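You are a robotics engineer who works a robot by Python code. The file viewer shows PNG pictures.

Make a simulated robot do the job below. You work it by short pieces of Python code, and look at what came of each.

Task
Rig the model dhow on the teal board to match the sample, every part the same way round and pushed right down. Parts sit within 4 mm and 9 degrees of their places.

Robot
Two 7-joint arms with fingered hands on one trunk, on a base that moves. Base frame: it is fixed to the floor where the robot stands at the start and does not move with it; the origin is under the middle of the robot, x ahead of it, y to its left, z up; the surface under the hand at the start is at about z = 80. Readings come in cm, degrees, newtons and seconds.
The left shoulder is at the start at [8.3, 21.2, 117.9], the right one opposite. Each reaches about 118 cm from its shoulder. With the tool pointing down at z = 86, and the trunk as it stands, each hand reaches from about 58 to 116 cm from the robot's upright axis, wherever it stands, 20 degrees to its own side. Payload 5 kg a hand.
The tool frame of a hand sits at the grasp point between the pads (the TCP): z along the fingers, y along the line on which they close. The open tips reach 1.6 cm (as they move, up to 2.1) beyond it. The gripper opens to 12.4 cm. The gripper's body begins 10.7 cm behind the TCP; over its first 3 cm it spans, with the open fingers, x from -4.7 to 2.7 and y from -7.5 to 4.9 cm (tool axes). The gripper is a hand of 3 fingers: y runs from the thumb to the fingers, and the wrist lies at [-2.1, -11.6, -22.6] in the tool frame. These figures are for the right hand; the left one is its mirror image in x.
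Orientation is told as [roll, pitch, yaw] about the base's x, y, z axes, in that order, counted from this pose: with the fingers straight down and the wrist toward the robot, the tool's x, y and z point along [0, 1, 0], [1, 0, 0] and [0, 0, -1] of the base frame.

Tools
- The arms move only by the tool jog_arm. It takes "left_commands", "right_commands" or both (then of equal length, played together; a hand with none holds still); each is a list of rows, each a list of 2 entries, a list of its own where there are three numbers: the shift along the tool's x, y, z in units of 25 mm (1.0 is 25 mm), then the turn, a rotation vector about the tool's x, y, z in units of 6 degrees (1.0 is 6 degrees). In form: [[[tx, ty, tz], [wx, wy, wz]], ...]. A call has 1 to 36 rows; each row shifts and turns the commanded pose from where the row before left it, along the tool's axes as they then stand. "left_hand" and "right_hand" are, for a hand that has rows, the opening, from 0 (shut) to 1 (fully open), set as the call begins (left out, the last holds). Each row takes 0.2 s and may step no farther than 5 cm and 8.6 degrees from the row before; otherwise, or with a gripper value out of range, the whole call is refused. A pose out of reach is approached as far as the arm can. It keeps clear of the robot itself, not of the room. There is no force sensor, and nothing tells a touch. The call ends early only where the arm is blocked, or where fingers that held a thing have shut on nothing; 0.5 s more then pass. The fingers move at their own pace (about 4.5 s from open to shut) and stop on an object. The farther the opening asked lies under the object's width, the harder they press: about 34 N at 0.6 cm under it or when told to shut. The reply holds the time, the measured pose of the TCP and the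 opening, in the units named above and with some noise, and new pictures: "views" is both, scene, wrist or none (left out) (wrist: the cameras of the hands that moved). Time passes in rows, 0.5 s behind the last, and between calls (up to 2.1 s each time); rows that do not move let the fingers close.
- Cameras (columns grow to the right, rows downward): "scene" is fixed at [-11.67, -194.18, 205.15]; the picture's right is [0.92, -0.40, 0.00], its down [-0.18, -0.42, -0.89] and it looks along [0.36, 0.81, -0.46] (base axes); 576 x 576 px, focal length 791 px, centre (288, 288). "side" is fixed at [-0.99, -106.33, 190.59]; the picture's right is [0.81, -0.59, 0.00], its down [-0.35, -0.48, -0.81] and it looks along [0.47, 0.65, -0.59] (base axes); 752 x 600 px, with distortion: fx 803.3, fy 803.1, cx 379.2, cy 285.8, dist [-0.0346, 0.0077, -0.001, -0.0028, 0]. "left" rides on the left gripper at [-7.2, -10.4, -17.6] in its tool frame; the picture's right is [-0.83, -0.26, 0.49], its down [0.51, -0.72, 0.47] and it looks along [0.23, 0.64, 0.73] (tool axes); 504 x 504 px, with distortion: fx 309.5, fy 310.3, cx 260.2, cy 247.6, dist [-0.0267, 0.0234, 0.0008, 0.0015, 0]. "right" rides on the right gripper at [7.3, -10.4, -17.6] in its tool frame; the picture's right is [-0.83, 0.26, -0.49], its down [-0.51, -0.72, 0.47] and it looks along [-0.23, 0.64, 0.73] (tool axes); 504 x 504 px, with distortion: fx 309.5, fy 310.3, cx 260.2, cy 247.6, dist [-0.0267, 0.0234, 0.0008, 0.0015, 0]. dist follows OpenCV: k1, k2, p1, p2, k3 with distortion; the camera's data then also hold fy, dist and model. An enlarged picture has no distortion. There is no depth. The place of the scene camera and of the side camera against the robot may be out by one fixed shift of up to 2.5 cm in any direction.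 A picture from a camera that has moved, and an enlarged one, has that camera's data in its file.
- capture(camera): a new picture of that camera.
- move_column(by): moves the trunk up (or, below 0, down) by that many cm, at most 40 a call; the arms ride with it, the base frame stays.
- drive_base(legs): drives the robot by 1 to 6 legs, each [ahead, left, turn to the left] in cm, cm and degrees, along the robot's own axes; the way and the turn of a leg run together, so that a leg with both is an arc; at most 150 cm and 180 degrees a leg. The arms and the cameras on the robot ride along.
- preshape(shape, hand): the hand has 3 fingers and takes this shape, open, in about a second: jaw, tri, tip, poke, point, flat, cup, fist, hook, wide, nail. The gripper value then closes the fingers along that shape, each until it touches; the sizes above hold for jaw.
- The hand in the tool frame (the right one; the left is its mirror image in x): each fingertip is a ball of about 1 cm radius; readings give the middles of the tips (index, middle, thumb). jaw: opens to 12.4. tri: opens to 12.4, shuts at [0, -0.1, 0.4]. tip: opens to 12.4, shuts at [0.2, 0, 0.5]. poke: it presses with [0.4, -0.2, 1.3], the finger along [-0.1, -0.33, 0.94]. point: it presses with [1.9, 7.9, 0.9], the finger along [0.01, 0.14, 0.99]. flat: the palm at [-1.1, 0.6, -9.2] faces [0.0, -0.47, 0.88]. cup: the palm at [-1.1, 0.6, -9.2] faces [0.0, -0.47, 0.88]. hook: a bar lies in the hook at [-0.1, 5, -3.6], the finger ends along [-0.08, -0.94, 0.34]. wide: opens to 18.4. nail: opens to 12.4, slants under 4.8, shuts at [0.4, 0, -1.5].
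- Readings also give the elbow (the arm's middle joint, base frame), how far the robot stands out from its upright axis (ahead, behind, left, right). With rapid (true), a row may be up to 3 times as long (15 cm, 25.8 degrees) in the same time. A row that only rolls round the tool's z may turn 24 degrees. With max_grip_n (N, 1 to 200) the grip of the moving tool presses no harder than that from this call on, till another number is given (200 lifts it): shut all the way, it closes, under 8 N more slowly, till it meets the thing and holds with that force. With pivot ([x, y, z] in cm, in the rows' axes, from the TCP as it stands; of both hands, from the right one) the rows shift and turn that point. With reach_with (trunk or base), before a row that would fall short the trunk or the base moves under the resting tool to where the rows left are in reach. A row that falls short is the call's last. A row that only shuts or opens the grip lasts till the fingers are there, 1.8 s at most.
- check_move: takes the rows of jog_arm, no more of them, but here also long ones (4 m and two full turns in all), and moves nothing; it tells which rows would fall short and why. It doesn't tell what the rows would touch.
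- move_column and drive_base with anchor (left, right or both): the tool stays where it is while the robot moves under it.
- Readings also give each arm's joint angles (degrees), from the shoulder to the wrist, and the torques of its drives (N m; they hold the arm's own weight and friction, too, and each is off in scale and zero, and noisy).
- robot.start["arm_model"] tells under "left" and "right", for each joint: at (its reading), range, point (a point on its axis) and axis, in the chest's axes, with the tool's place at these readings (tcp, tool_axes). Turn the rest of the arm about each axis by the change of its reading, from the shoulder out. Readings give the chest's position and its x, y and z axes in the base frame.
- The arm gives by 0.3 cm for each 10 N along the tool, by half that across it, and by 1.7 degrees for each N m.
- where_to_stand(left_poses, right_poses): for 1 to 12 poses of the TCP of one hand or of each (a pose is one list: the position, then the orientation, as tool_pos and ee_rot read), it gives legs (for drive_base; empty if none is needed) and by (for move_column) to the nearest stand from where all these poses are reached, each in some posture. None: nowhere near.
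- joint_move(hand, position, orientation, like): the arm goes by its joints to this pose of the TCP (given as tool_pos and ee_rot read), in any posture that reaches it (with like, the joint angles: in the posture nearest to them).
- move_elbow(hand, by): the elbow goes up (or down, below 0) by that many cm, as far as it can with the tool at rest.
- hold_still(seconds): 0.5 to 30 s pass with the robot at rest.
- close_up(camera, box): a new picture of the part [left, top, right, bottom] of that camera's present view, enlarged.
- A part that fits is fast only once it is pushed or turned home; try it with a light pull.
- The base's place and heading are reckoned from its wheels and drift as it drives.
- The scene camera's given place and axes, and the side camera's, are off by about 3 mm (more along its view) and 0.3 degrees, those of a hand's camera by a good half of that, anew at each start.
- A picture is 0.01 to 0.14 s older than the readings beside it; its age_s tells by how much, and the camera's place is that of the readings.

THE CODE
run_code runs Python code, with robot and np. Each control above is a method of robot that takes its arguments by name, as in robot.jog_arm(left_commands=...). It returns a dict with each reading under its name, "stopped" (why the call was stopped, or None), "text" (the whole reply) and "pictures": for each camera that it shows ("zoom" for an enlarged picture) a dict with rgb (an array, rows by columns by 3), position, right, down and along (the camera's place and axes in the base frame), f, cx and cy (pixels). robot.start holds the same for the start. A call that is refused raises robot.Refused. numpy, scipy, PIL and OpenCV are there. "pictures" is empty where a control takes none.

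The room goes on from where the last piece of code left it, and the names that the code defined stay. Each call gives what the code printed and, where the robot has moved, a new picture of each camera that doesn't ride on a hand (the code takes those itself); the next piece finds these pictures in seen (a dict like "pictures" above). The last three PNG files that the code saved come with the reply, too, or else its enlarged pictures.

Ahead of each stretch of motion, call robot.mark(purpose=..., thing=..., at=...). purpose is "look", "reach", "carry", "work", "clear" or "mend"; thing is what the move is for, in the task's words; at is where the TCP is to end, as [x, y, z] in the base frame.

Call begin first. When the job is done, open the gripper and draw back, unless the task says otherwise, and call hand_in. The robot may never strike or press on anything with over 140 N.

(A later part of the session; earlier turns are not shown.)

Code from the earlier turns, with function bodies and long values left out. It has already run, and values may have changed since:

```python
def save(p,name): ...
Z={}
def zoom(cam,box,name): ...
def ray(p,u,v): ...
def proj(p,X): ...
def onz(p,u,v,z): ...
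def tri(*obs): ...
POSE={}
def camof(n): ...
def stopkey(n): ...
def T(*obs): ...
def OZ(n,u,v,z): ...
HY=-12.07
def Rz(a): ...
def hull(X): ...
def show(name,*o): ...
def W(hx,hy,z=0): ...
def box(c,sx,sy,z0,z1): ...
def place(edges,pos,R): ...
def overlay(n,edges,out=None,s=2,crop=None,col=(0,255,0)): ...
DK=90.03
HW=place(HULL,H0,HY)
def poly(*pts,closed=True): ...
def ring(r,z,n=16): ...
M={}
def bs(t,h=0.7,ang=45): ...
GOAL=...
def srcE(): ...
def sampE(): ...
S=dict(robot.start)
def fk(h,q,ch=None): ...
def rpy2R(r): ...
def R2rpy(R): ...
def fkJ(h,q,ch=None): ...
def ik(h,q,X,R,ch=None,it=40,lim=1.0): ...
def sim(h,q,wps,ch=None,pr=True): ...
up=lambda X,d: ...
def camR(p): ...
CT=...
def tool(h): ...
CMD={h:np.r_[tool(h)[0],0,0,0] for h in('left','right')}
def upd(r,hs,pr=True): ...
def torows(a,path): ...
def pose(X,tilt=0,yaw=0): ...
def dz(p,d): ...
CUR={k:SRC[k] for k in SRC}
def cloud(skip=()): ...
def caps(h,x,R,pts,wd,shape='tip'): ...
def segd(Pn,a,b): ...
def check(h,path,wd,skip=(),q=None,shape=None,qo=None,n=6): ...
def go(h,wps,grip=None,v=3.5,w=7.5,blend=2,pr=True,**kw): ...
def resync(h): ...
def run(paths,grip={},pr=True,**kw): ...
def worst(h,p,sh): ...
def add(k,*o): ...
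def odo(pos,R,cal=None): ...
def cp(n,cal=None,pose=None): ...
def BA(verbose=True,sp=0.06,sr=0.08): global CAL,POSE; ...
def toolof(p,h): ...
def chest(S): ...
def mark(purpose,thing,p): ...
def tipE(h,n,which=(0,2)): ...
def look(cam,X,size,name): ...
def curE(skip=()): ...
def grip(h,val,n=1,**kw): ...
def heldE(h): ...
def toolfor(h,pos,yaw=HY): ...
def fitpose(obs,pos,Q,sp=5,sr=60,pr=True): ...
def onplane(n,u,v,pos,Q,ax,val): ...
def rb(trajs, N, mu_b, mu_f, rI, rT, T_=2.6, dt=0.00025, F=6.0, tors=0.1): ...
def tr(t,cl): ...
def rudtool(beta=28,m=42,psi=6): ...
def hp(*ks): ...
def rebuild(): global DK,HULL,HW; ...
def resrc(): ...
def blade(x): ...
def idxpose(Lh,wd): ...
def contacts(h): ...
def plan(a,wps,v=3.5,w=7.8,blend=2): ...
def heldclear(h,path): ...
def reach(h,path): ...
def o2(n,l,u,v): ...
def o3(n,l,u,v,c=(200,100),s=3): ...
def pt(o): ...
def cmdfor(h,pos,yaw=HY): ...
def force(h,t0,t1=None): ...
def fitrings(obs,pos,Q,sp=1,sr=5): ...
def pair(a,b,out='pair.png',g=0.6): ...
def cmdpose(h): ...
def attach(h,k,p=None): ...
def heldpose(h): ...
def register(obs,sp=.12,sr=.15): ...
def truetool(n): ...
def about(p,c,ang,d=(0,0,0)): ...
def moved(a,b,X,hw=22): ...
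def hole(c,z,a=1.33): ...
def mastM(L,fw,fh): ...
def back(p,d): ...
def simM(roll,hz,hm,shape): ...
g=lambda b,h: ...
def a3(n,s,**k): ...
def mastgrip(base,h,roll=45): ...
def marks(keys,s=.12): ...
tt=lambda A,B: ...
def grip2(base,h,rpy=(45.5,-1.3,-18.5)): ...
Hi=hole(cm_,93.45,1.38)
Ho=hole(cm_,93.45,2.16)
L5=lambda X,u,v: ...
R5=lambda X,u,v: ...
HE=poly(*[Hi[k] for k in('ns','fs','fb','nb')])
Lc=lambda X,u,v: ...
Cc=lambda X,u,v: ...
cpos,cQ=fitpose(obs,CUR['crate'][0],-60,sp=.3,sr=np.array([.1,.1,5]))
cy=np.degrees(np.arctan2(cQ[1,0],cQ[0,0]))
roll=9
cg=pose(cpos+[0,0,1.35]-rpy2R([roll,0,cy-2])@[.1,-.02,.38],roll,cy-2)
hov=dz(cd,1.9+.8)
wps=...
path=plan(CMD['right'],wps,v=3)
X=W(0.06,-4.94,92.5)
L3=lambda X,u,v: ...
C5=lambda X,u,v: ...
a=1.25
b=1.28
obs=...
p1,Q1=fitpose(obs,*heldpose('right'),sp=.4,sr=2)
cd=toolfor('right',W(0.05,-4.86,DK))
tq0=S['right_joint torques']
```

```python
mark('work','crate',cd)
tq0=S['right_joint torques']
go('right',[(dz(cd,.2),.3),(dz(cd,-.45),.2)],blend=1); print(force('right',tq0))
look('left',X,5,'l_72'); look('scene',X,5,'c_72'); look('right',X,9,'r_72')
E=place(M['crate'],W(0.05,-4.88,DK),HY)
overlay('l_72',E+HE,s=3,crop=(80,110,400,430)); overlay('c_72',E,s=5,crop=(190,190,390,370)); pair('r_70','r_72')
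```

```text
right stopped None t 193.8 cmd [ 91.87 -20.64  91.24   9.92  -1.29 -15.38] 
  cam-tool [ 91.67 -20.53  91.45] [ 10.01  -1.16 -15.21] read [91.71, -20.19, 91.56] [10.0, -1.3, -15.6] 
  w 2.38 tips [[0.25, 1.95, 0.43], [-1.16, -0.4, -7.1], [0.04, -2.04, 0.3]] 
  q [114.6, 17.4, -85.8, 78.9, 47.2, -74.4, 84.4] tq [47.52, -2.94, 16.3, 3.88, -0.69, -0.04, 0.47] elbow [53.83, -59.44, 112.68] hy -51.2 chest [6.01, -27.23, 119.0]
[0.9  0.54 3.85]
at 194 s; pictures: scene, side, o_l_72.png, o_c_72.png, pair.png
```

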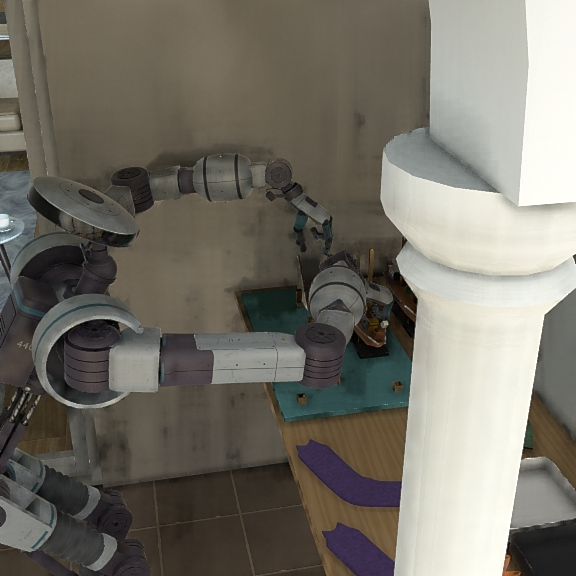

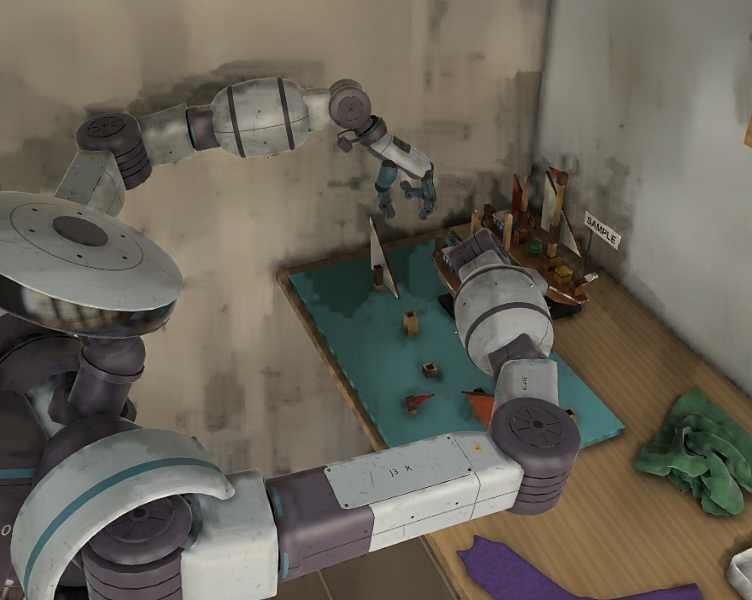

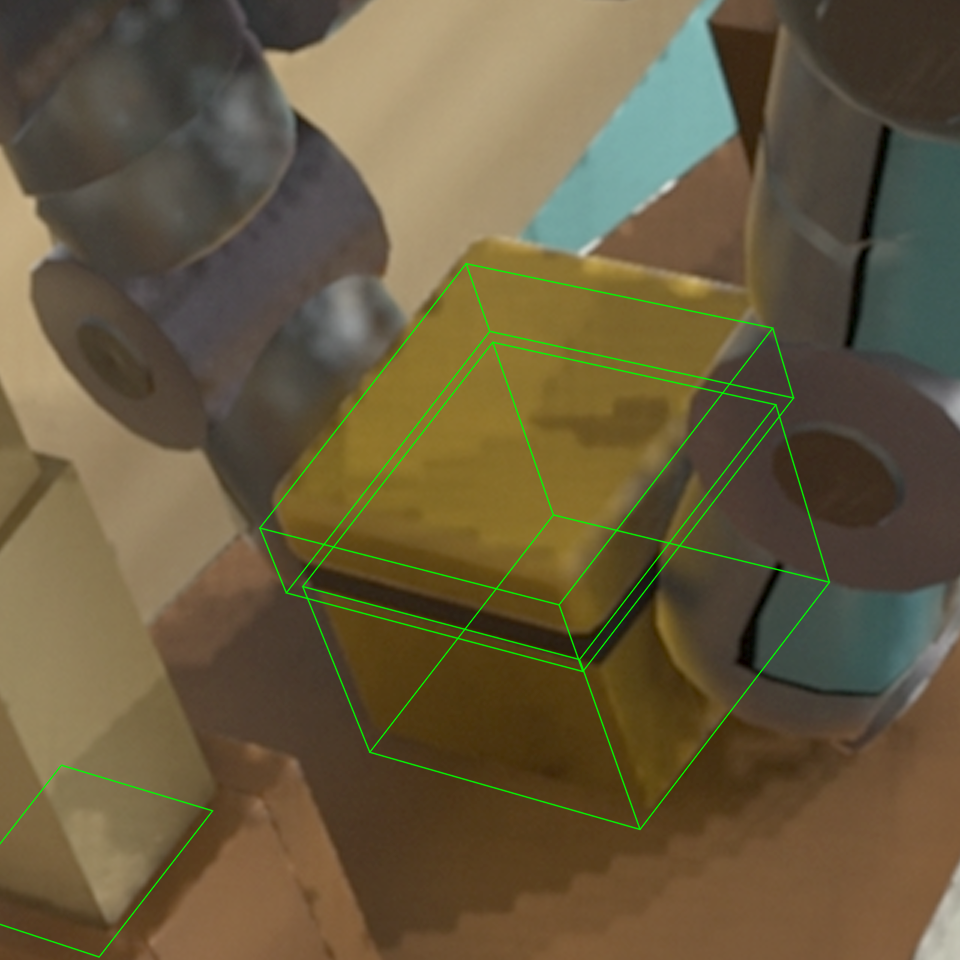

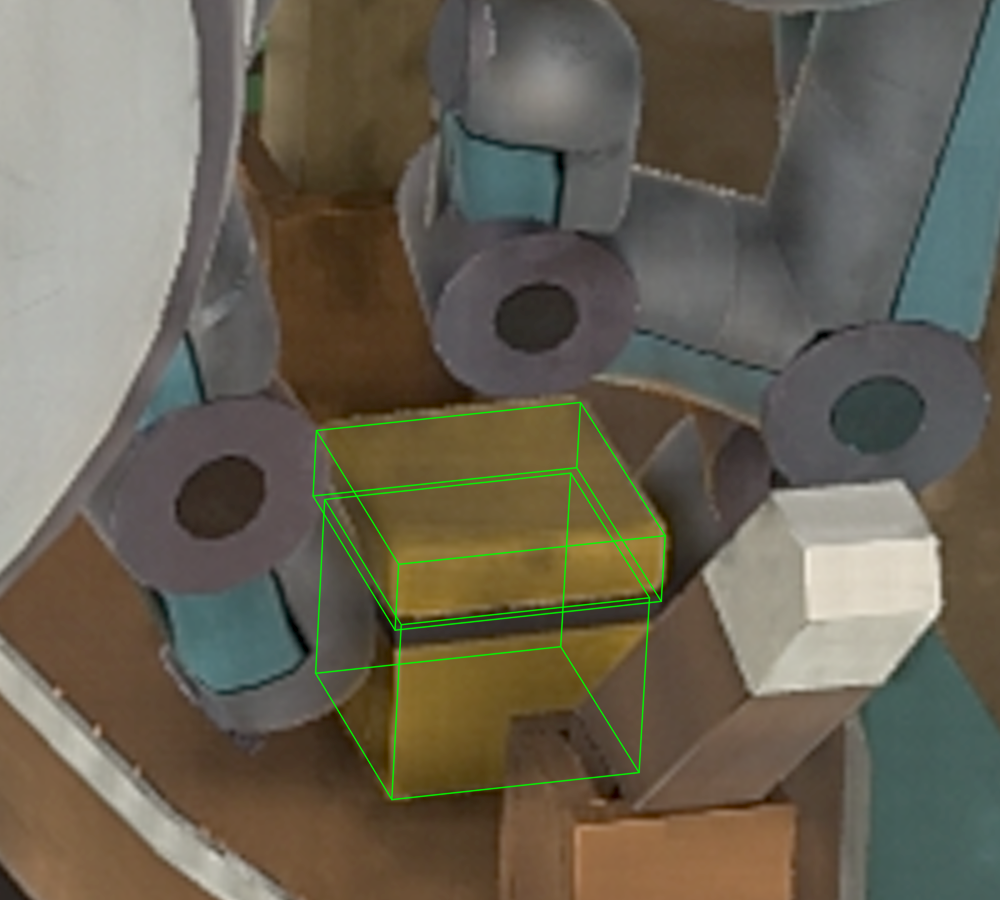

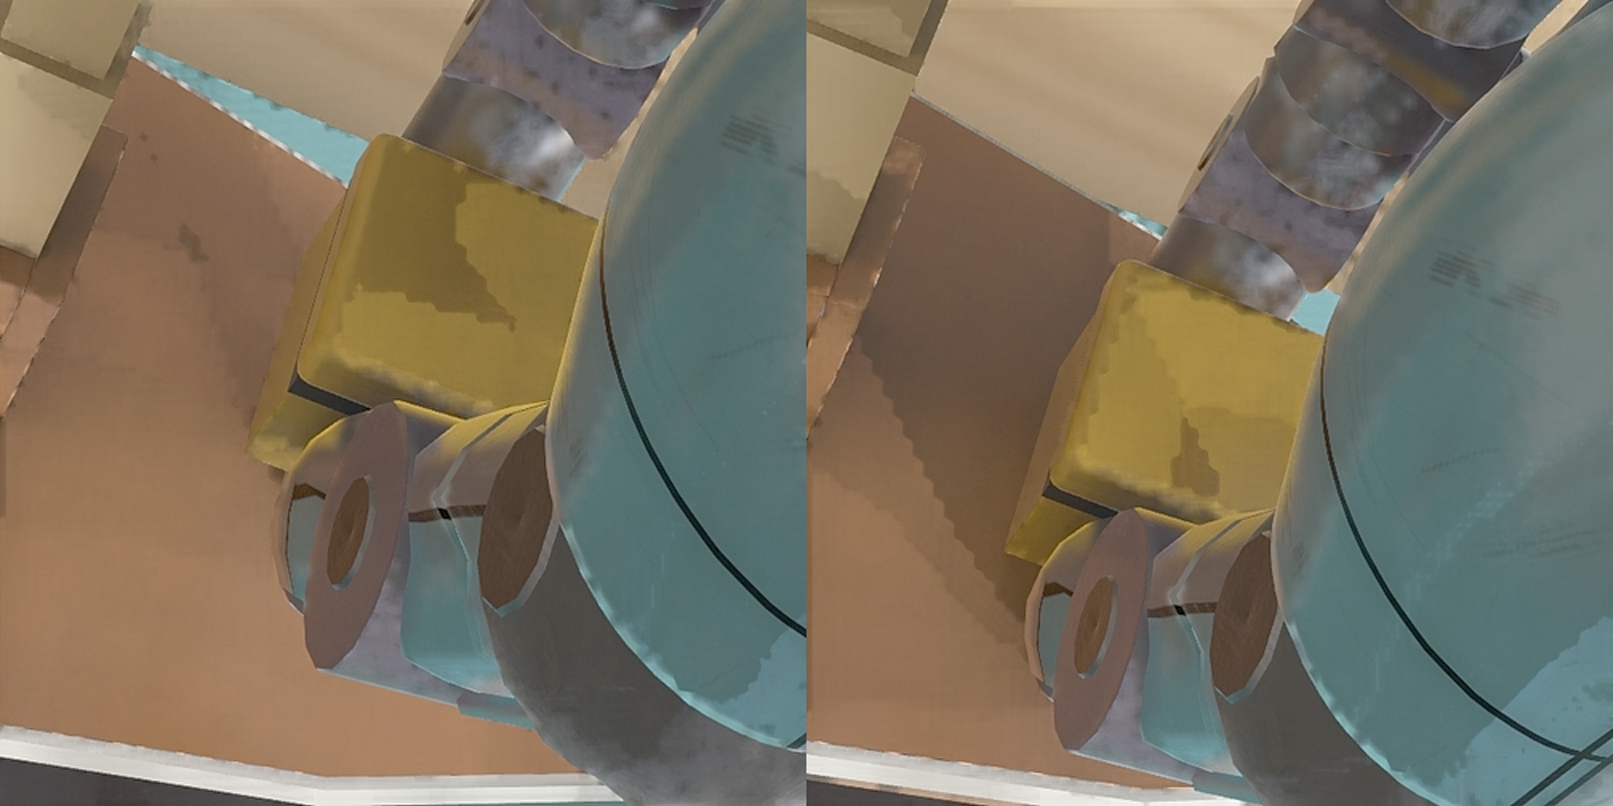

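```python
CUR['crate']=(W(0.05,-4.88,DK),HY)
for k in('red','white','pennant'): print(k,np.round(np.unique(np.concatenate(M[k]),axis=0),2).tolist())
rp=pose(W(-14,-42,108),15,-12)
prr=plan(CMD['right'],[(dz(cd,6),1.5),pose(W(-3,-12,104),12,-14),rp]); qrp=check('right',prr,4,skip=['crate'])
for roll in(-18,-24,-30):
    print('--- roll',roll)
    rg=pose(CUR['red'][0]+Rz(HY)@[.3,0,3.2],roll,-102)
    p=plan(CMD['left'],[pose(W(-22,0,106),-5,-75),pose(W(-17,-17,101),roll/2,-102),back(rg,7),rg]); q=check('left',p,4,qo=qrp)
    q=check('left',[rg],1.5,qo=qrp,q=q)
    rd=pose(W(*GOAL['red'])+Rz(HY)@[-.3,0,3.2],roll,78)
    p=plan(rg,[dz(rg,6),pose(W(-24,-12,103),roll,-80),pose(W(-22,0,112),roll,-12),pose(W(-12,12,113),roll,60),dz(rd,15.5)]); q=check('left',p,1.5,skip=['red'],qo=qrp,q=q)
    q=check('left',plan(dz(rd,15.5),[rd],1.5),1.5,skip=['red'],qo=qrp,q=q)
```

```text
red [[-0.75, -0.75, 0.0], [-0.75, -0.75, 4.5], [-0.75, 0.75, 0.0], [-0.75, 0.75, 4.5], [0.75, -0.75, 0.0], [0.75, -0.75, 4.5], [0.75, 0.75, 0.0], [0.75, 0.75, 4.5], [1.25, -4.0, 1.0], [1.25, 5.7, 0.05], [1.25, 6.8, 9.95]]
white [[-0.82, -0.82, 0.0], [-0.82, -0.82, 4.5], [-0.82, 0.82, 0.0], [-0.82, 0.82, 4.5], [0.82, -0.82, 0.0], [0.82, -0.82, 4.5], [0.82, 0.82, 0.0], [0.82, 0.82, 4.5], [1.2, -9.0, 1.25], [1.2, 5.8, 0.4], [1.2, 7.5, 14.0]]
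pennant [[-0.82, -0.82, 0.0], [-0.82, -0.82, 2.25], [-0.82, 0.82, 0.0], [-0.82, 0.82, 2.25], [0.0, 0.83, 0.4], [0.0, 0.83, 2.25], [0.0, 4.9, 1.45], [0.82, -0.82, 0.0], [0.82, -0.82, 2.25], [0.82, 0.82, 0.0], [0.82, 0.82, 2.25]]
rows 19 ikerr 0.02 q [119  67 -73 121  68 -77  72] elb [ 30. -92. 118.] [('hull', (0.1, 'idx', 0)), ('bowsprit', (1.9, 'mid', 0)), ('main', (3.9, 'thumb0', 0)), ('table', (8.1, 'thumb', 0)), ('barrel', (8.9, 'thumb', 0)), ('red', (11.0, 'fore', 0))]
--- roll -18
rows 19 ikerr 0.01 q [115  22 -92  66 128 -79 -59] elb [ 53.   8. 113.] [('main', (-0.6, 'wrist', 16)), ('red', (0.6, 'thumb', 18)), ('table', (3.6, 'thumb', 18)), ('bowsprit', (4.6, 'flange', 18)), ('pennant', (6.4, 'thumb', 18)), ('hull', (6.8, 'flange', 18))]
rows 1 ikerr 0.00 q [115  22 -92  66 128 -79 -59] elb [ 53.   8. 113.] [('main', (-0.0, 'wrist', 0)), ('red', (0.2, 'idx', 0)), ('table', (3.6, 'thumb', 0)), ('bowsprit', (4.6, 'flange', 0)), ('hull', (6.8, 'flange', 0)), ('pennant', (7.0, 'thumb', 0))]
rows 30 ikerr 0.00 q [ 145   29 -112   74   73  -92  125] elb [ 48.  13. 134.] [('main', (-0.0, 'wrist', 1)), ('mizzen', (3.8, 'thumb', 29)), ('table', (4.5, 'idx', 0)), ('bowsprit', (5.0, 'flange', 0)), ('wall', (6.9, 'elbow', 15)), ('pennant', (7.2, 'thumb', 0))]
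rows 13 ikerr 0.02 q [ 136   29 -116   78   67  -85  134] elb [ 50.  14. 128.] [('mizzen', (0.3, 'thumb', 12)), ('main', (0.8, 'cam', 12)), ('hull', (2.5, 'idx', 12)), ('cabin', (3.0, 'idx', 12)), ('barrel', (3.4, 'thumb', 12)), ('rudder', (10.2, 'idx', 12))]
--- roll -24
rows 19 ikerr 0.01 q [115  20 -93  60 130 -84 -58] elb [ 54.   6. 113.] [('main', (-1.5, 'wrist', 15)), ('red', (0.6, 'thumb', 18)), ('bowsprit', (3.2, 'flange', 18)), ('table', (3.7, 'idx', 18)), ('hull', (5.4, 'flange', 18)), ('pennant', (6.3, 'thumb', 18))]
rows 1 ikerr 0.01 q [115  20 -93  60 130 -84 -58] elb [ 54.   6. 113.] [('main', (-1.1, 'wrist', 0)), ('red', (0.2, 'idx', 0)), ('bowsprit', (3.2, 'flange', 0)), ('table', (3.7, 'idx', 0)), ('hull', (5.4, 'flange', 0)), ('crate', (6.4, 'flange', 0))]
rows 30 ikerr 0.00 q [ 146   31 -112   79   69  -88  132] elb [ 47.  15. 134.] [('main', (-1.2, 'wrist', 2)), ('bowsprit', (3.6, 'flange', 0)), ('mizzen', (3.8, 'thumb', 29)), ('table', (4.5, 'thumb', 0)), ('hull', (6.2, 'flange', 0)), ('wall', (6.3, 'elbow', 16))]
rows 13 ikerr 0.02 q [ 137   31 -116   82   63  -82  141] elb [ 49.  15. 128.] [('mizzen', (0.3, 'idx', 12)), ('main', (0.7, 'cam', 12)), ('hull', (2.5, 'thumb', 12)), ('cabin', (3.0, 'idx', 12)), ('barrel', (3.4, 'thumb', 12)), ('rudder', (10.1, 'mid', 12))]
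--- roll -30
rows 19 ikerr 0.01 q [114  16 -93  53 133 -90 -58] elb [ 54.   3. 112.] [('main', (-1.5, 'wrist', 18)), ('red', (0.6, 'thumb', 18)), ('bowsprit', (1.8, 'flange', 18)), ('table', (3.7, 'thumb', 18)), ('hull', (4.0, 'flange', 18)), ('crate', (5.2, 'flange', 18))]
rows 1 ikerr 0.01 q [114  16 -93  53 133 -90 -58] elb [ 54.   3. 112.] [('main', (-1.5, 'wrist', 0)), ('red', (0.2, 'idx', 0)), ('bowsprit', (1.8, 'flange', 0)), ('table', (3.7, 'thumb', 0)), ('hull', (4.0, 'flange', 0)), ('crate', (5.2, 'flange', 0))]
rows 30 ikerr 0.01 q [ 146   33 -112   84   65  -86  138] elb [ 46.  17. 134.] [('main', (-2.2, 'wrist', 2)), ('bowsprit', (2.2, 'flange', 0)), ('mizzen', (3.9, 'thumb', 29)), ('table', (4.5, 'thumb', 0)), ('hull', (4.8, 'flange', 0)), ('wall', (5.7, 'elbow', 16))]
rows 13 ikerr 0.02 q [ 136   33 -116   86   57  -80  147] elb [ 49.  17. 127.] [('mizzen', (0.3, 'idx', 12)), ('main', (1.5, 'cam', 12)), ('hull', (2.5, 'thumb', 12)), ('cabin', (3.1, 'idx', 12)), ('barrel', (3.4, 'thumb', 12)), ('rudder', (9.9, 'mid', 12))]
at 194 s; pictures: none, as the robot has not moved
```

```python
def camat(h,p):
    R=rpy2R(p[3:]); q=dict(Z[h[0]+'_now']); A=R@CT[h][1]; q.update(position=p[:3]+R@CT[h][0],right=A[:,0],down=A[:,1],along=A[:,2]); return q
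rp=pose(W(-22,-42,104),42,5)
q=camat('right',rp); print(hull(q['position']),proj(q,[W(0,12,108),W(0,0,114),W(0,12,95),W(-14,-17,87),W(-14.8,27,87)]))
prr=plan(CMD['right'],[(dz(cd,6),1.5),pose(W(-5,-10,104),12,-14),rp]); qrp=check('right',prr,4,skip=['crate'])
def sailgrip(base,yaw,roll,h=2.9,dy=5.,off=-.1):
    rpy=[roll,0,yaw+dy]; return np.r_[np.array(base)+Rz(yaw-90)@[off,0,h]-rpy2R(rpy)@[-.2,-.1,.35],rpy]
rg=sailgrip(CUR['red'][0],-102,-10)
p=plan(CMD['left'],[pose(W(-20,0,106),-4,-70),dz(rg,12),rg]); q=check('left',p,4,qo=qrp)
G=lambda z,roll: sailgrip(W(*GOAL['red'][:2],z),78,roll)
p=plan(rg,[dz(rg,6),pose(W(-20,-14,103),-10,-80),pose(W(-18,-2,112),-10,-12),pose(W(-10,11,113),-10,60),G(108.8,-10)]); q=check('left',p,1.5,skip=['red'],qo=qrp,q=q)
q=check('left',plan(G(108.8,-10),[G(103,-10),G(100,-35),G(98,-42),G(94,-42)],1,4),1.5,skip=['red'],qo=qrp,q=q)
c0=CUR['red']; CUR['red']=(W(*GOAL['red']),HY)
for roll in(-30,-42):
    wg=sailgrip(CUR['white'][0],78,roll)
    p=plan(G(94,-42),[back(G(94,-42),5),pose(W(-16,13,101),-42,83),back(wg,10),wg]); q2=check('left',p,4,qo=qrp,q=q)
    G2=lambda z,roll: sailgrip(W(*GOAL['white'][:2],z),78,roll)
    p=plan(wg,[dz(wg,6),pose(W(-15,20,108),roll,83),pose(W(-7,2,119),roll,83),G2(114.5,roll)]); q2=check('left',p,1.5,skip=['white'],qo=qrp,q=q2)
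    q2=check('left',plan(G2(114.5,roll),[G2(96.8,roll)],1.5),1.5,skip=['white'],qo=qrp,q=q2)
CUR['red']=c0
```

```text
[-30.04 -51.11 122.01] [[ 76.83  97.9 ]
 [ 95.08  59.24]
 [113.37 160.48]
 [178.19 273.76]
 [ 43.6  216.79]]
rows 20 ikerr 0.02 q [103  83 -68 125  96 -41  49] elb [ 17. -96. 116.] [('hull', (0.1, 'idx', 0)), ('bowsprit', (1.9, 'mid', 0)), ('main', (3.9, 'thumb0', 0)), ('table', (8.1, 'thumb', 0)), ('barrel', (8.9, 'thumb', 0)), ('red', (8.9, 'thumb', 12))]
rows 17 ikerr 0.01 q [116  28 -92  76 122 -68 -54] elb [ 52.  12. 113.] [('red', (0.5, 'thumb', 16)), ('main', (2.8, 'wrist', 16)), ('table', (3.6, 'idx', 16)), ('pennant', (6.3, 'thumb', 16)), ('bowsprit', (6.9, 'palm', 16)), ('mizzen', (7.5, 'mid', 1))]
rows 29 ikerr 0.01 q [ 145   23 -115   64   79  -97  121] elb [ 50.   9. 135.] [('main', (2.8, 'wrist', 1)), ('mizzen', (3.4, 'thumb', 28)), ('table', (4.4, 'idx', 0)), ('bowsprit', (7.1, 'palm', 0)), ('pennant', (7.3, 'thumb', 0)), ('hull', (9.6, 'flange', 0))]
rows 21 ikerr 0.02 q [ 137   34 -121   91   49  -79  165] elb [ 48.  17. 128.] [('mizzen', (0.2, 'thumb', 5)), ('hull', (2.6, 'thumb', 20)), ('cabin', (3.2, 'idx', 20)), ('main', (3.6, 'cam', 20)), ('barrel', (3.6, 'thumb', 20)), ('rudder', (10.0, 'mid', 20))]
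rows 15 ikerr 0.01 q [ 138   53 -129  102   47  -74  156] elb [ 38.  30. 125.] [('white', (0.8, 'thumb1', 14)), ('red', (1.2, 'thumb', 0)), ('mizzen', (1.4, 'thumb', 0)), ('cabin', (3.4, 'idx', 0)), ('table', (3.4, 'thumb', 14)), ('barrel', (3.5, 'thumb', 0))]
rows 17 ikerr 0.01 q [ 151   22 -114   81   74  -94  146] elb [ 48.   8. 139.] [('main', (3.2, 'thumb', 16)), ('table', (4.3, 'thumb', 0)), ('wall', (8.7, 'elbow', 2)), ('mizzen', (10.9, 'idx', 10)), ('hull', (11.1, 'thumb', 1)), ('cabin', (12.1, 'thumb', 2))]
rows 14 ikerr 0.02 q [ 141   22 -119   85   66  -87  158] elb [ 51.   8. 131.] [('main', (0.2, 'thumb', 3)), ('hull', (5.1, 'thumb', 13)), ('barrel', (6.0, 'idx', 13)), ('mizzen', (6.2, 'idx0', 10)), ('crate', (6.3, 'thumb', 13)), ('red', (6.9, 'idx', 13))]
rows 15 ikerr 0.01 q [ 136   55 -131  106   33  -72  170] elb [ 37.  31. 123.] [('red', (1.2, 'thumb', 0)), ('white', (1.2, 'thumb', 14)), ('mizzen', (1.4, 'thumb', 0)), ('cabin', (3.4, 'idx', 0)), ('table', (3.4, 'thumb', 14)), ('barrel', (3.5, 'thumb', 0))]
rows 17 ikerr 0.01 q [ 150   25 -114   89   64  -91  159] elb [ 48.  10. 138.] [('main', (3.2, 'thumb', 16)), ('table', (4.3, 'thumb', 0)), ('wall', (7.4, 'elbow', 2)), ('mizzen', (10.9, 'idx', 10)), ('hull', (11.1, 'thumb', 1)), ('rholder', (11.9, 'thumb0', 0))]
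rows 14 ikerr 0.02 q [ 140   24 -120   92   55  -86  171] elb [ 51.  10. 130.] [('main', (0.2, 'thumb', 3)), ('hull', (5.1, 'thumb', 13)), ('barrel', (6.0, 'idx', 13)), ('crate', (6.2, 'thumb', 13)), ('mizzen', (6.5, 'idx0', 9)), ('red', (6.9, 'idx', 13))]
at 194 s; pictures: none, as the robot has not moved
```

```python
def both(pl,pr_,wl=4,wr=4):
    n=max(len(pl),len(pr_)); ql=np.array(S['left_joint angles']); qr=np.array(S['right_joint angles']); best=(99,)
    for i in range(n):
        a=pl[min(i,len(pl)-1)]; b=pr_[min(i,len(pr_)-1)]
        ql,_,p1=ik('left',ql,a[:3],rpy2R(a[3:])); qr,_,p2=ik('right',qr,b[:3],rpy2R(b[3:]))
        for k,(u,v,r) in caps('left',a[:3],rpy2R(a[3:]),p1,wl).items():
            for k2,(u2,v2,r2) in caps('right',b[:3],rpy2R(b[3:]),p2,wr).items():
                d=segd(np.linspace(u2,v2,8),u,v).min()-r-r2
                if d<best[0]: best=(round(d,1),k,k2,i)
    print('arms',best)
rp=pose(W(-15,-41,104),40,0)
q=camat('right',rp); print(hull(q['position']),proj(q,[W(0,12,108),W(0,0,114),W(0,12,95),W(-14,-17,87),W(-14.8,27,87)]))
prr=plan(cd,[(dz(cd,6.5),1.5),pose(W(-5,-10,104.5),12,-14),rp]); qrp=check('right',prr,4,skip=['crate'])
pl=plan(CMD['left'],[pose(W(-19,0,106),-4,-70),dz(rg,13),(dz(rg,3.5),2)]); pl=np.vstack([[CMD['left']]*9,pl]); check('left',pl,4,qo=qrp); both(pl,prr)
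reach('left',np.vstack([pl[9:],plan(pl[-1],[rg])])); reach('right',prr)
```

```text
[-23.94 -48.76 122.22] [[  9.58 117.27]
 [ 24.71  76.49]
 [ 59.92 184.93]
 [135.36 317.66]
 [-20.73 249.1 ]]
rows 19 ikerr 0.02 q [104  76 -68 118  88 -44  55] elb [ 23. -95. 115.] [('hull', (0.5, 'idx', 0)), ('bowsprit', (2.2, 'mid', 0)), ('main', (3.9, 'thumb0', 0)), ('table', (8.6, 'thumb', 0)), ('barrel', (8.9, 'thumb', 0)), ('red', (9.5, 'thumb', 12))]
rows 27 ikerr 0.02 q [118  28 -91  77 123 -70 -52] elb [ 52.  12. 115.] [('red', (0.5, 'idx', 25)), ('main', (2.8, 'wrist', 26)), ('table', (7.1, 'idx', 26)), ('mizzen', (7.3, 'mid', 10)), ('wall', (7.7, 'elbow', 0)), ('pennant', (8.0, 'thumb', 26))]
arms (np.float64(12.7), 'palm', 'cam', 3)
left hand would fall short: row 8, 9, 10, 11, 12, 13 (row 8: the arm would meet the other arm; short by 1.1 cm and 2.0 degrees; the last pose is in reach with the trunk moved by 10.0 cm; with reach_with the robot looks for a place from which the rows are in reach)
left fingertips at the last pose, as now bent (base frame): [[75.5, -32.2, 86.5], [78.4, -28.7, 92.4], [76.5, -25.6, 86.7]]
every row is in reach
at 194 s; pictures: scene, side
```

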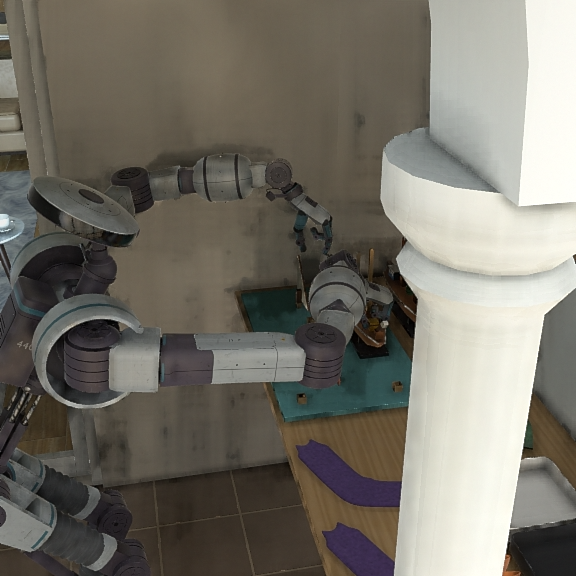

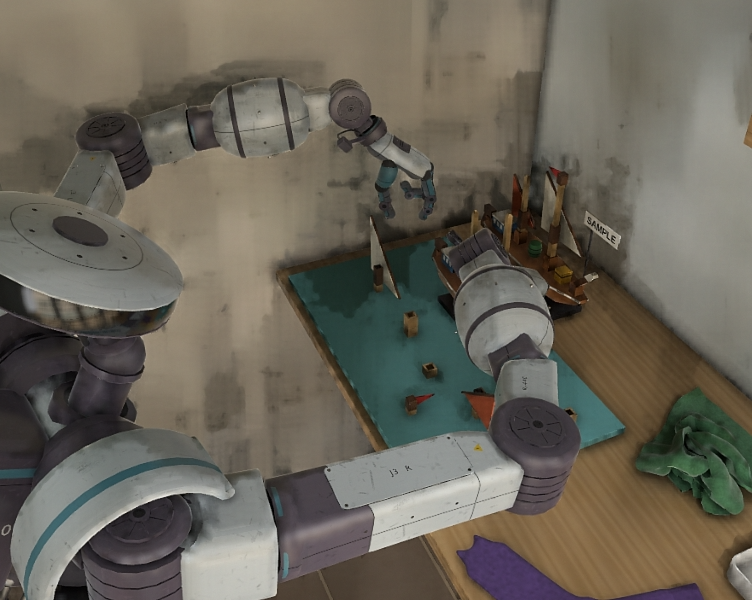

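```python
for X_,ro,ya in[((-19,-42,104),42,8),((-15,-40,103),45,10),((-14,-38,102),30,22),((-14,-38,100),45,12)]:
    rp=pose(W(*X_),ro,ya)
    q=camat('right',rp); print(hull(q['position']),np.round(proj(q,[W(0,12,108),W(0,0,114),W(0,12,95),W(-14,-17,87),W(-14.8,27,87)])).tolist())
    prr=plan(cd,[(dz(cd,6.5),1.5),pose(W(-5,-10,104.5),12,-14),rp]); qrp=check('right',prr,4,skip=['crate']); both(np.vstack([pl,[rg]]),prr)
look('left',W(0,12,107),5,'l_73a'); look('left',W(0,0,112.5),5,'l_73b'); look('left',W(-14.8,27,87),12,'l_73c')
overlay('l_73a',curE(),s=2); overlay('l_73b',curE(),s=2); overlay('l_73c',curE(),s=2)
```

```text
[-26.55 -51.52 122.01] [[79.0, 99.0], [95.0, 61.0], [116.0, 162.0], [172.0, 282.0], [47.0, 215.0]]
rows 20 ikerr 0.02 q [102  79 -67 119 101 -43  41] elb [ 20. -96. 115.] [('hull', (0.5, 'idx', 0)), ('bowsprit', (2.2, 'mid', 0)), ('main', (3.9, 'thumb0', 0)), ('table', (8.6, 'thumb', 0)), ('barrel', (8.9, 'thumb', 1)), ('red', (9.2, 'thumb', 12))]
arms (np.float64(12.7), 'palm', 'cam', 3)
[-21.86 -50.64 120.65] [[79.0, 112.0], [88.0, 73.0], [119.0, 174.0], [171.0, 303.0], [53.0, 230.0]]
rows 19 ikerr 0.02 q [100  73 -65 112 106 -43  35] elb [ 24. -94. 113.] [('hull', (0.5, 'idx', 0)), ('bowsprit', (2.2, 'mid', 0)), ('main', (3.9, 'thumb0', 0)), ('table', (8.6, 'thumb', 0)), ('barrel', (8.9, 'thumb', 1)), ('red', (9.0, 'thumb', 12))]
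arms (np.float64(12.7), 'palm', 'cam', 3)
[-21.2  -45.85 120.93] [[119.0, 24.0], [145.0, -16.0], [142.0, 107.0], [161.0, 266.0], [55.0, 141.0]]
rows 18 ikerr 0.02 q [106  66 -68 108 100 -55  25] elb [ 30. -92. 113.] [('hull', (0.5, 'idx', 0)), ('bowsprit', (2.2, 'mid', 0)), ('main', (3.9, 'thumb0', 0)), ('red', (8.5, 'thumb', 12)), ('table', (8.6, 'thumb', 0)), ('barrel', (8.9, 'thumb', 0))]
arms (np.float64(10.8), 'palm', 'idx', 24)
[-20.49 -48.88 117.65] [[78.0, 92.0], [85.0, 47.0], [120.0, 161.0], [169.0, 298.0], [53.0, 218.0]]
rows 18 ikerr 0.02 q [ 98  70 -66 109 105 -42  32] elb [ 26. -93. 112.] [('hull', (0.5, 'idx', 0)), ('bowsprit', (2.2, 'mid', 0)), ('main', (3.9, 'thumb0', 0)), ('red', (7.4, 'thumb', 12)), ('table', (8.6, 'thumb', 0)), ('barrel', (8.9, 'thumb', 0))]
arms (np.float64(11.1), 'palm', 'idx', 26)
at 194 s; pictures: o_l_73a.png, o_l_73b.png, o_l_73c.png
```

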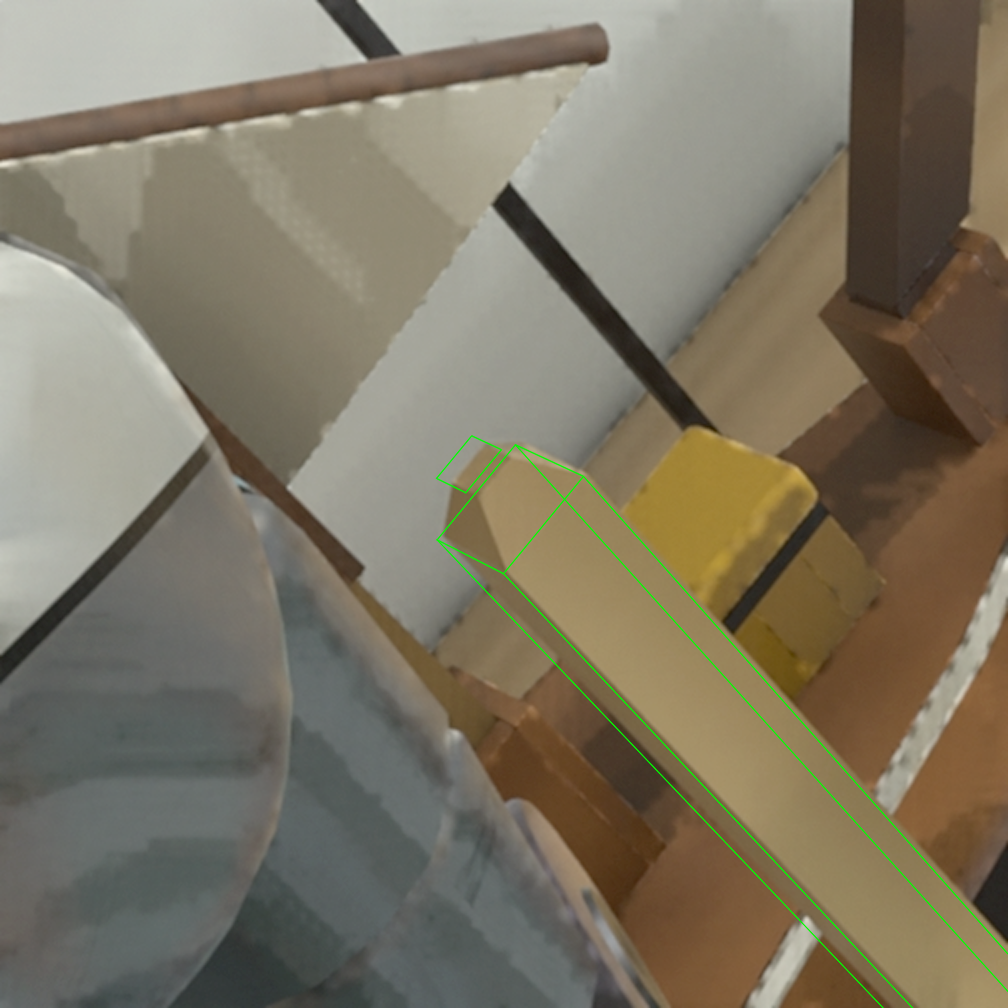

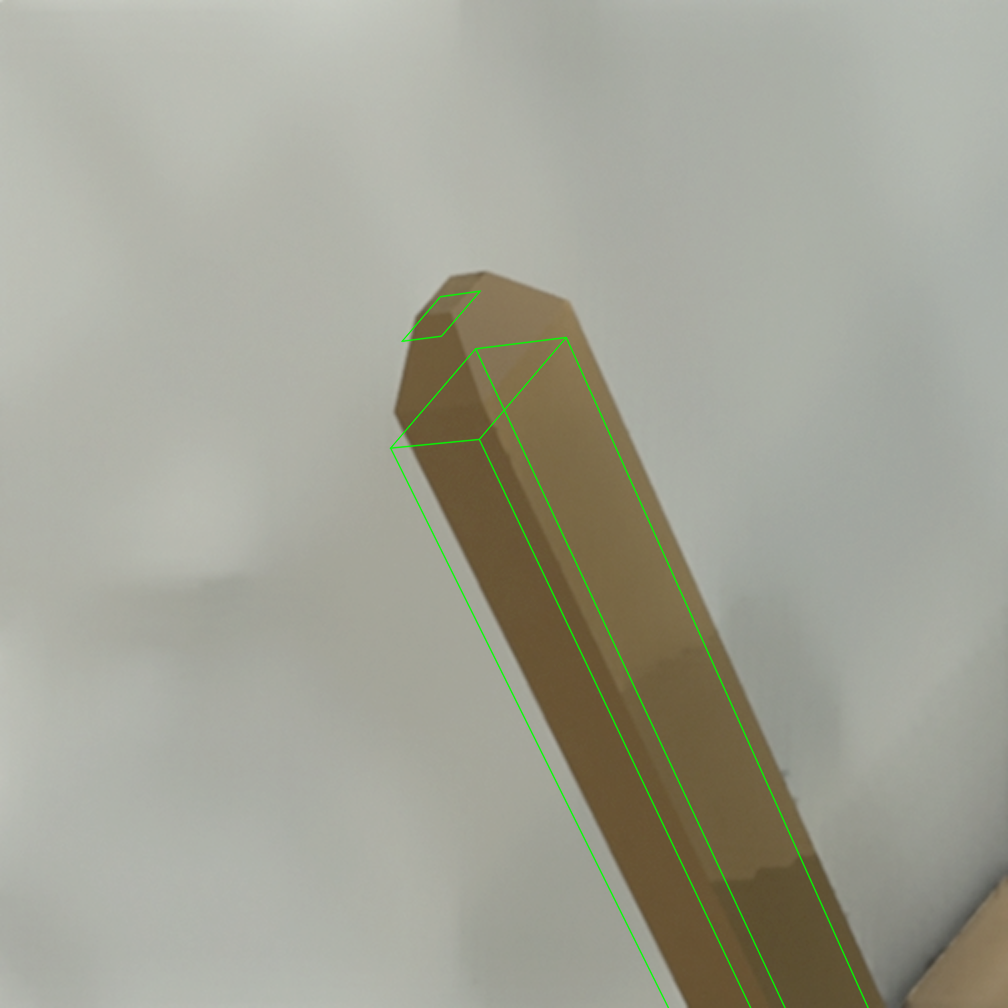

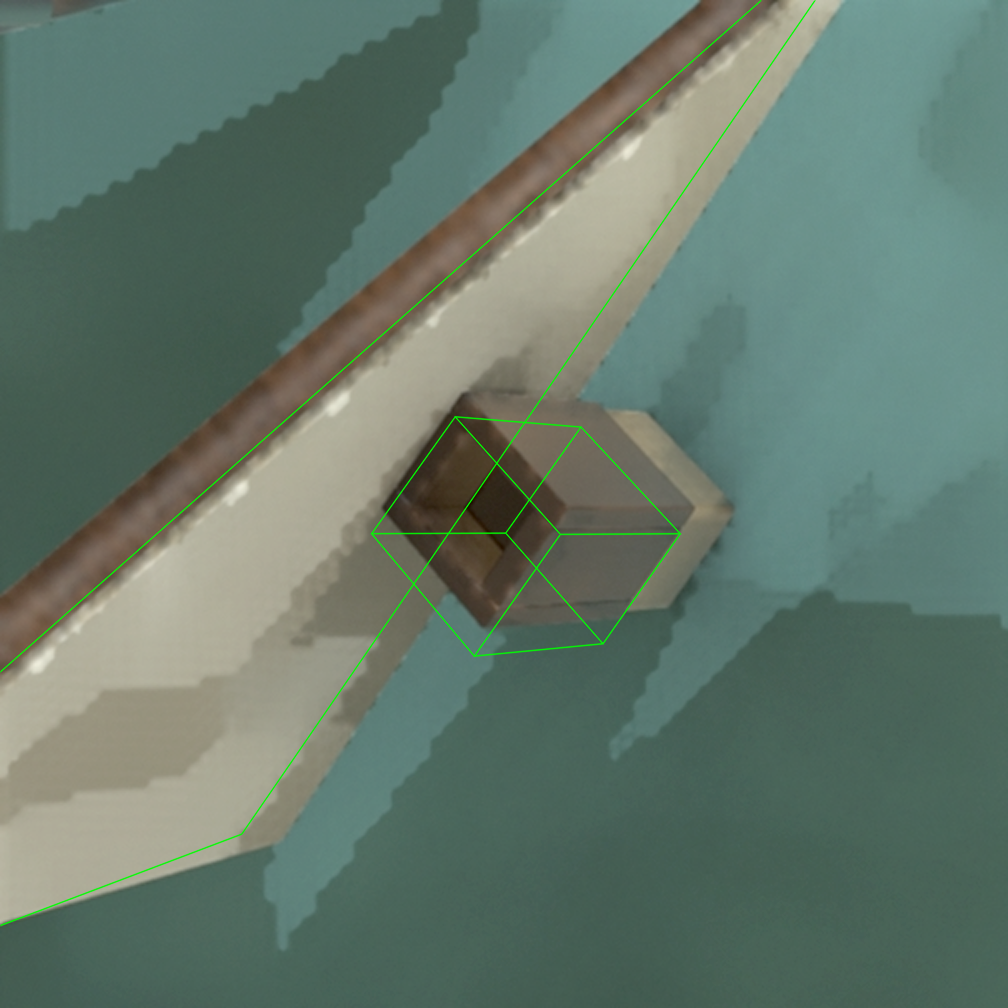

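```python
for n in('l_73a','l_73b','l_73c'): POSE[stopkey(n)]=np.array([0.01,0.11,-0.04,0.11,0.01,0.05])
rp=pose(W(-15,-40,102),45,11)
prr=plan(cd,[(dz(cd,6.5),1.5),pose(W(-5,-10,104.5),12,-14),rp])
def hs(p,dx=0,dy=0,dz_=0): q=np.array(p,float); q[:3]+=Rz(HY)@[dx,dy,dz_]; return q
pl=plan(CMD['left'],[pose(W(-19,0,106),-4,-70),hs(rg,.7,0,13),(hs(rg,.7,0,4),2)]); pl=np.vstack([[CMD['left']]*9,pl]); check('left',pl,4,qo=qrp); both(pl,prr)
mark('clear','crate',dz(cd,6.5))
run({'right':np.array([cd]*3)},{'right':4.0/12},pr=False); print(S['right_width'])
assert S['right_width']>3.1
mark('reach','red sail',rg)
run({'right':prr,'left':pl},{'left':3.8/12},max_grip_n=10)
Xr=CUR['red'][0]+[0,0,4]
look('left',Xr,12,'l_74'); look('right',Xr,12,'r_74'); look('side',Xr,12,'s_74')
for n in('l_74','r_74'): overlay(n,curE()+tipE('left',n),s=2)
overlay('s_74',curE()+tipE('left','s_74'),s=2,crop=(130,50,630,550))
```

```text
rows 27 ikerr 0.01 q [118  27 -91  75 123 -71 -53] elb [ 52.  12. 115.] [('red', (1.2, 'idx', 25)), ('main', (2.2, 'wrist', 26)), ('mizzen', (7.3, 'mid', 10)), ('bowsprit', (7.6, 'palm', 26)), ('table', (7.6, 'idx', 26)), ('wall', (7.7, 'elbow', 0))]
arms (np.float64(12.7), 'palm', 'cam', 3)
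3.36
right stopped None t 200.7 cmd [ 69.79 -51.38 102.    45.     0.    11.  ] 
  cam-tool [ 69.52 -51.4  102.12] [44.73  0.06 10.91] read [69.37, -50.84, 102.05] [44.7, 0.0, 10.6] 
  w 4.13 tips [[0.05, 2.95, 0.5], [-1.29, -0.49, -5.7], [-0.03, -3.07, 0.31]] 
  q [99.6, 73.1, -65.8, 111.4, 106.3, -43.0, 33.2] tq [29.08, 7.05, 19.95, 2.29, 0.22, 1.28, 0.44] elbow [23.48, -93.13, 112.98] hy -90.5 chest [6.0, -27.32, 118.98]
left stopped None t 200.7 cmd [ 76.78 -29.41  91.03 -10.     0.   -97.  ] 
  cam-tool [ 76.76 -29.37  91.11] [-10.07  -0.06 -96.78] read [76.86, -29.01, 91.05] [-10.0, 0.2, -96.9] 
  w 4.07 tips [[-0.15, 3.0, 0.49], [1.34, -0.45, -5.74], [-0.02, -3.12, 0.32]] 
  q [118.0, 26.9, -90.7, 74.7, 122.9, -70.7, -52.5] tq [46.25, 1.48, 20.6, -0.75, 1.1, 0.67, 0.06] elbow [52.34, 12.38, 115.03] hy 18.7 chest [6.0, -27.32, 118.98]
at 201 s; pictures: scene, side, o_l_74.png, o_r_74.png, o_s_74.png
```

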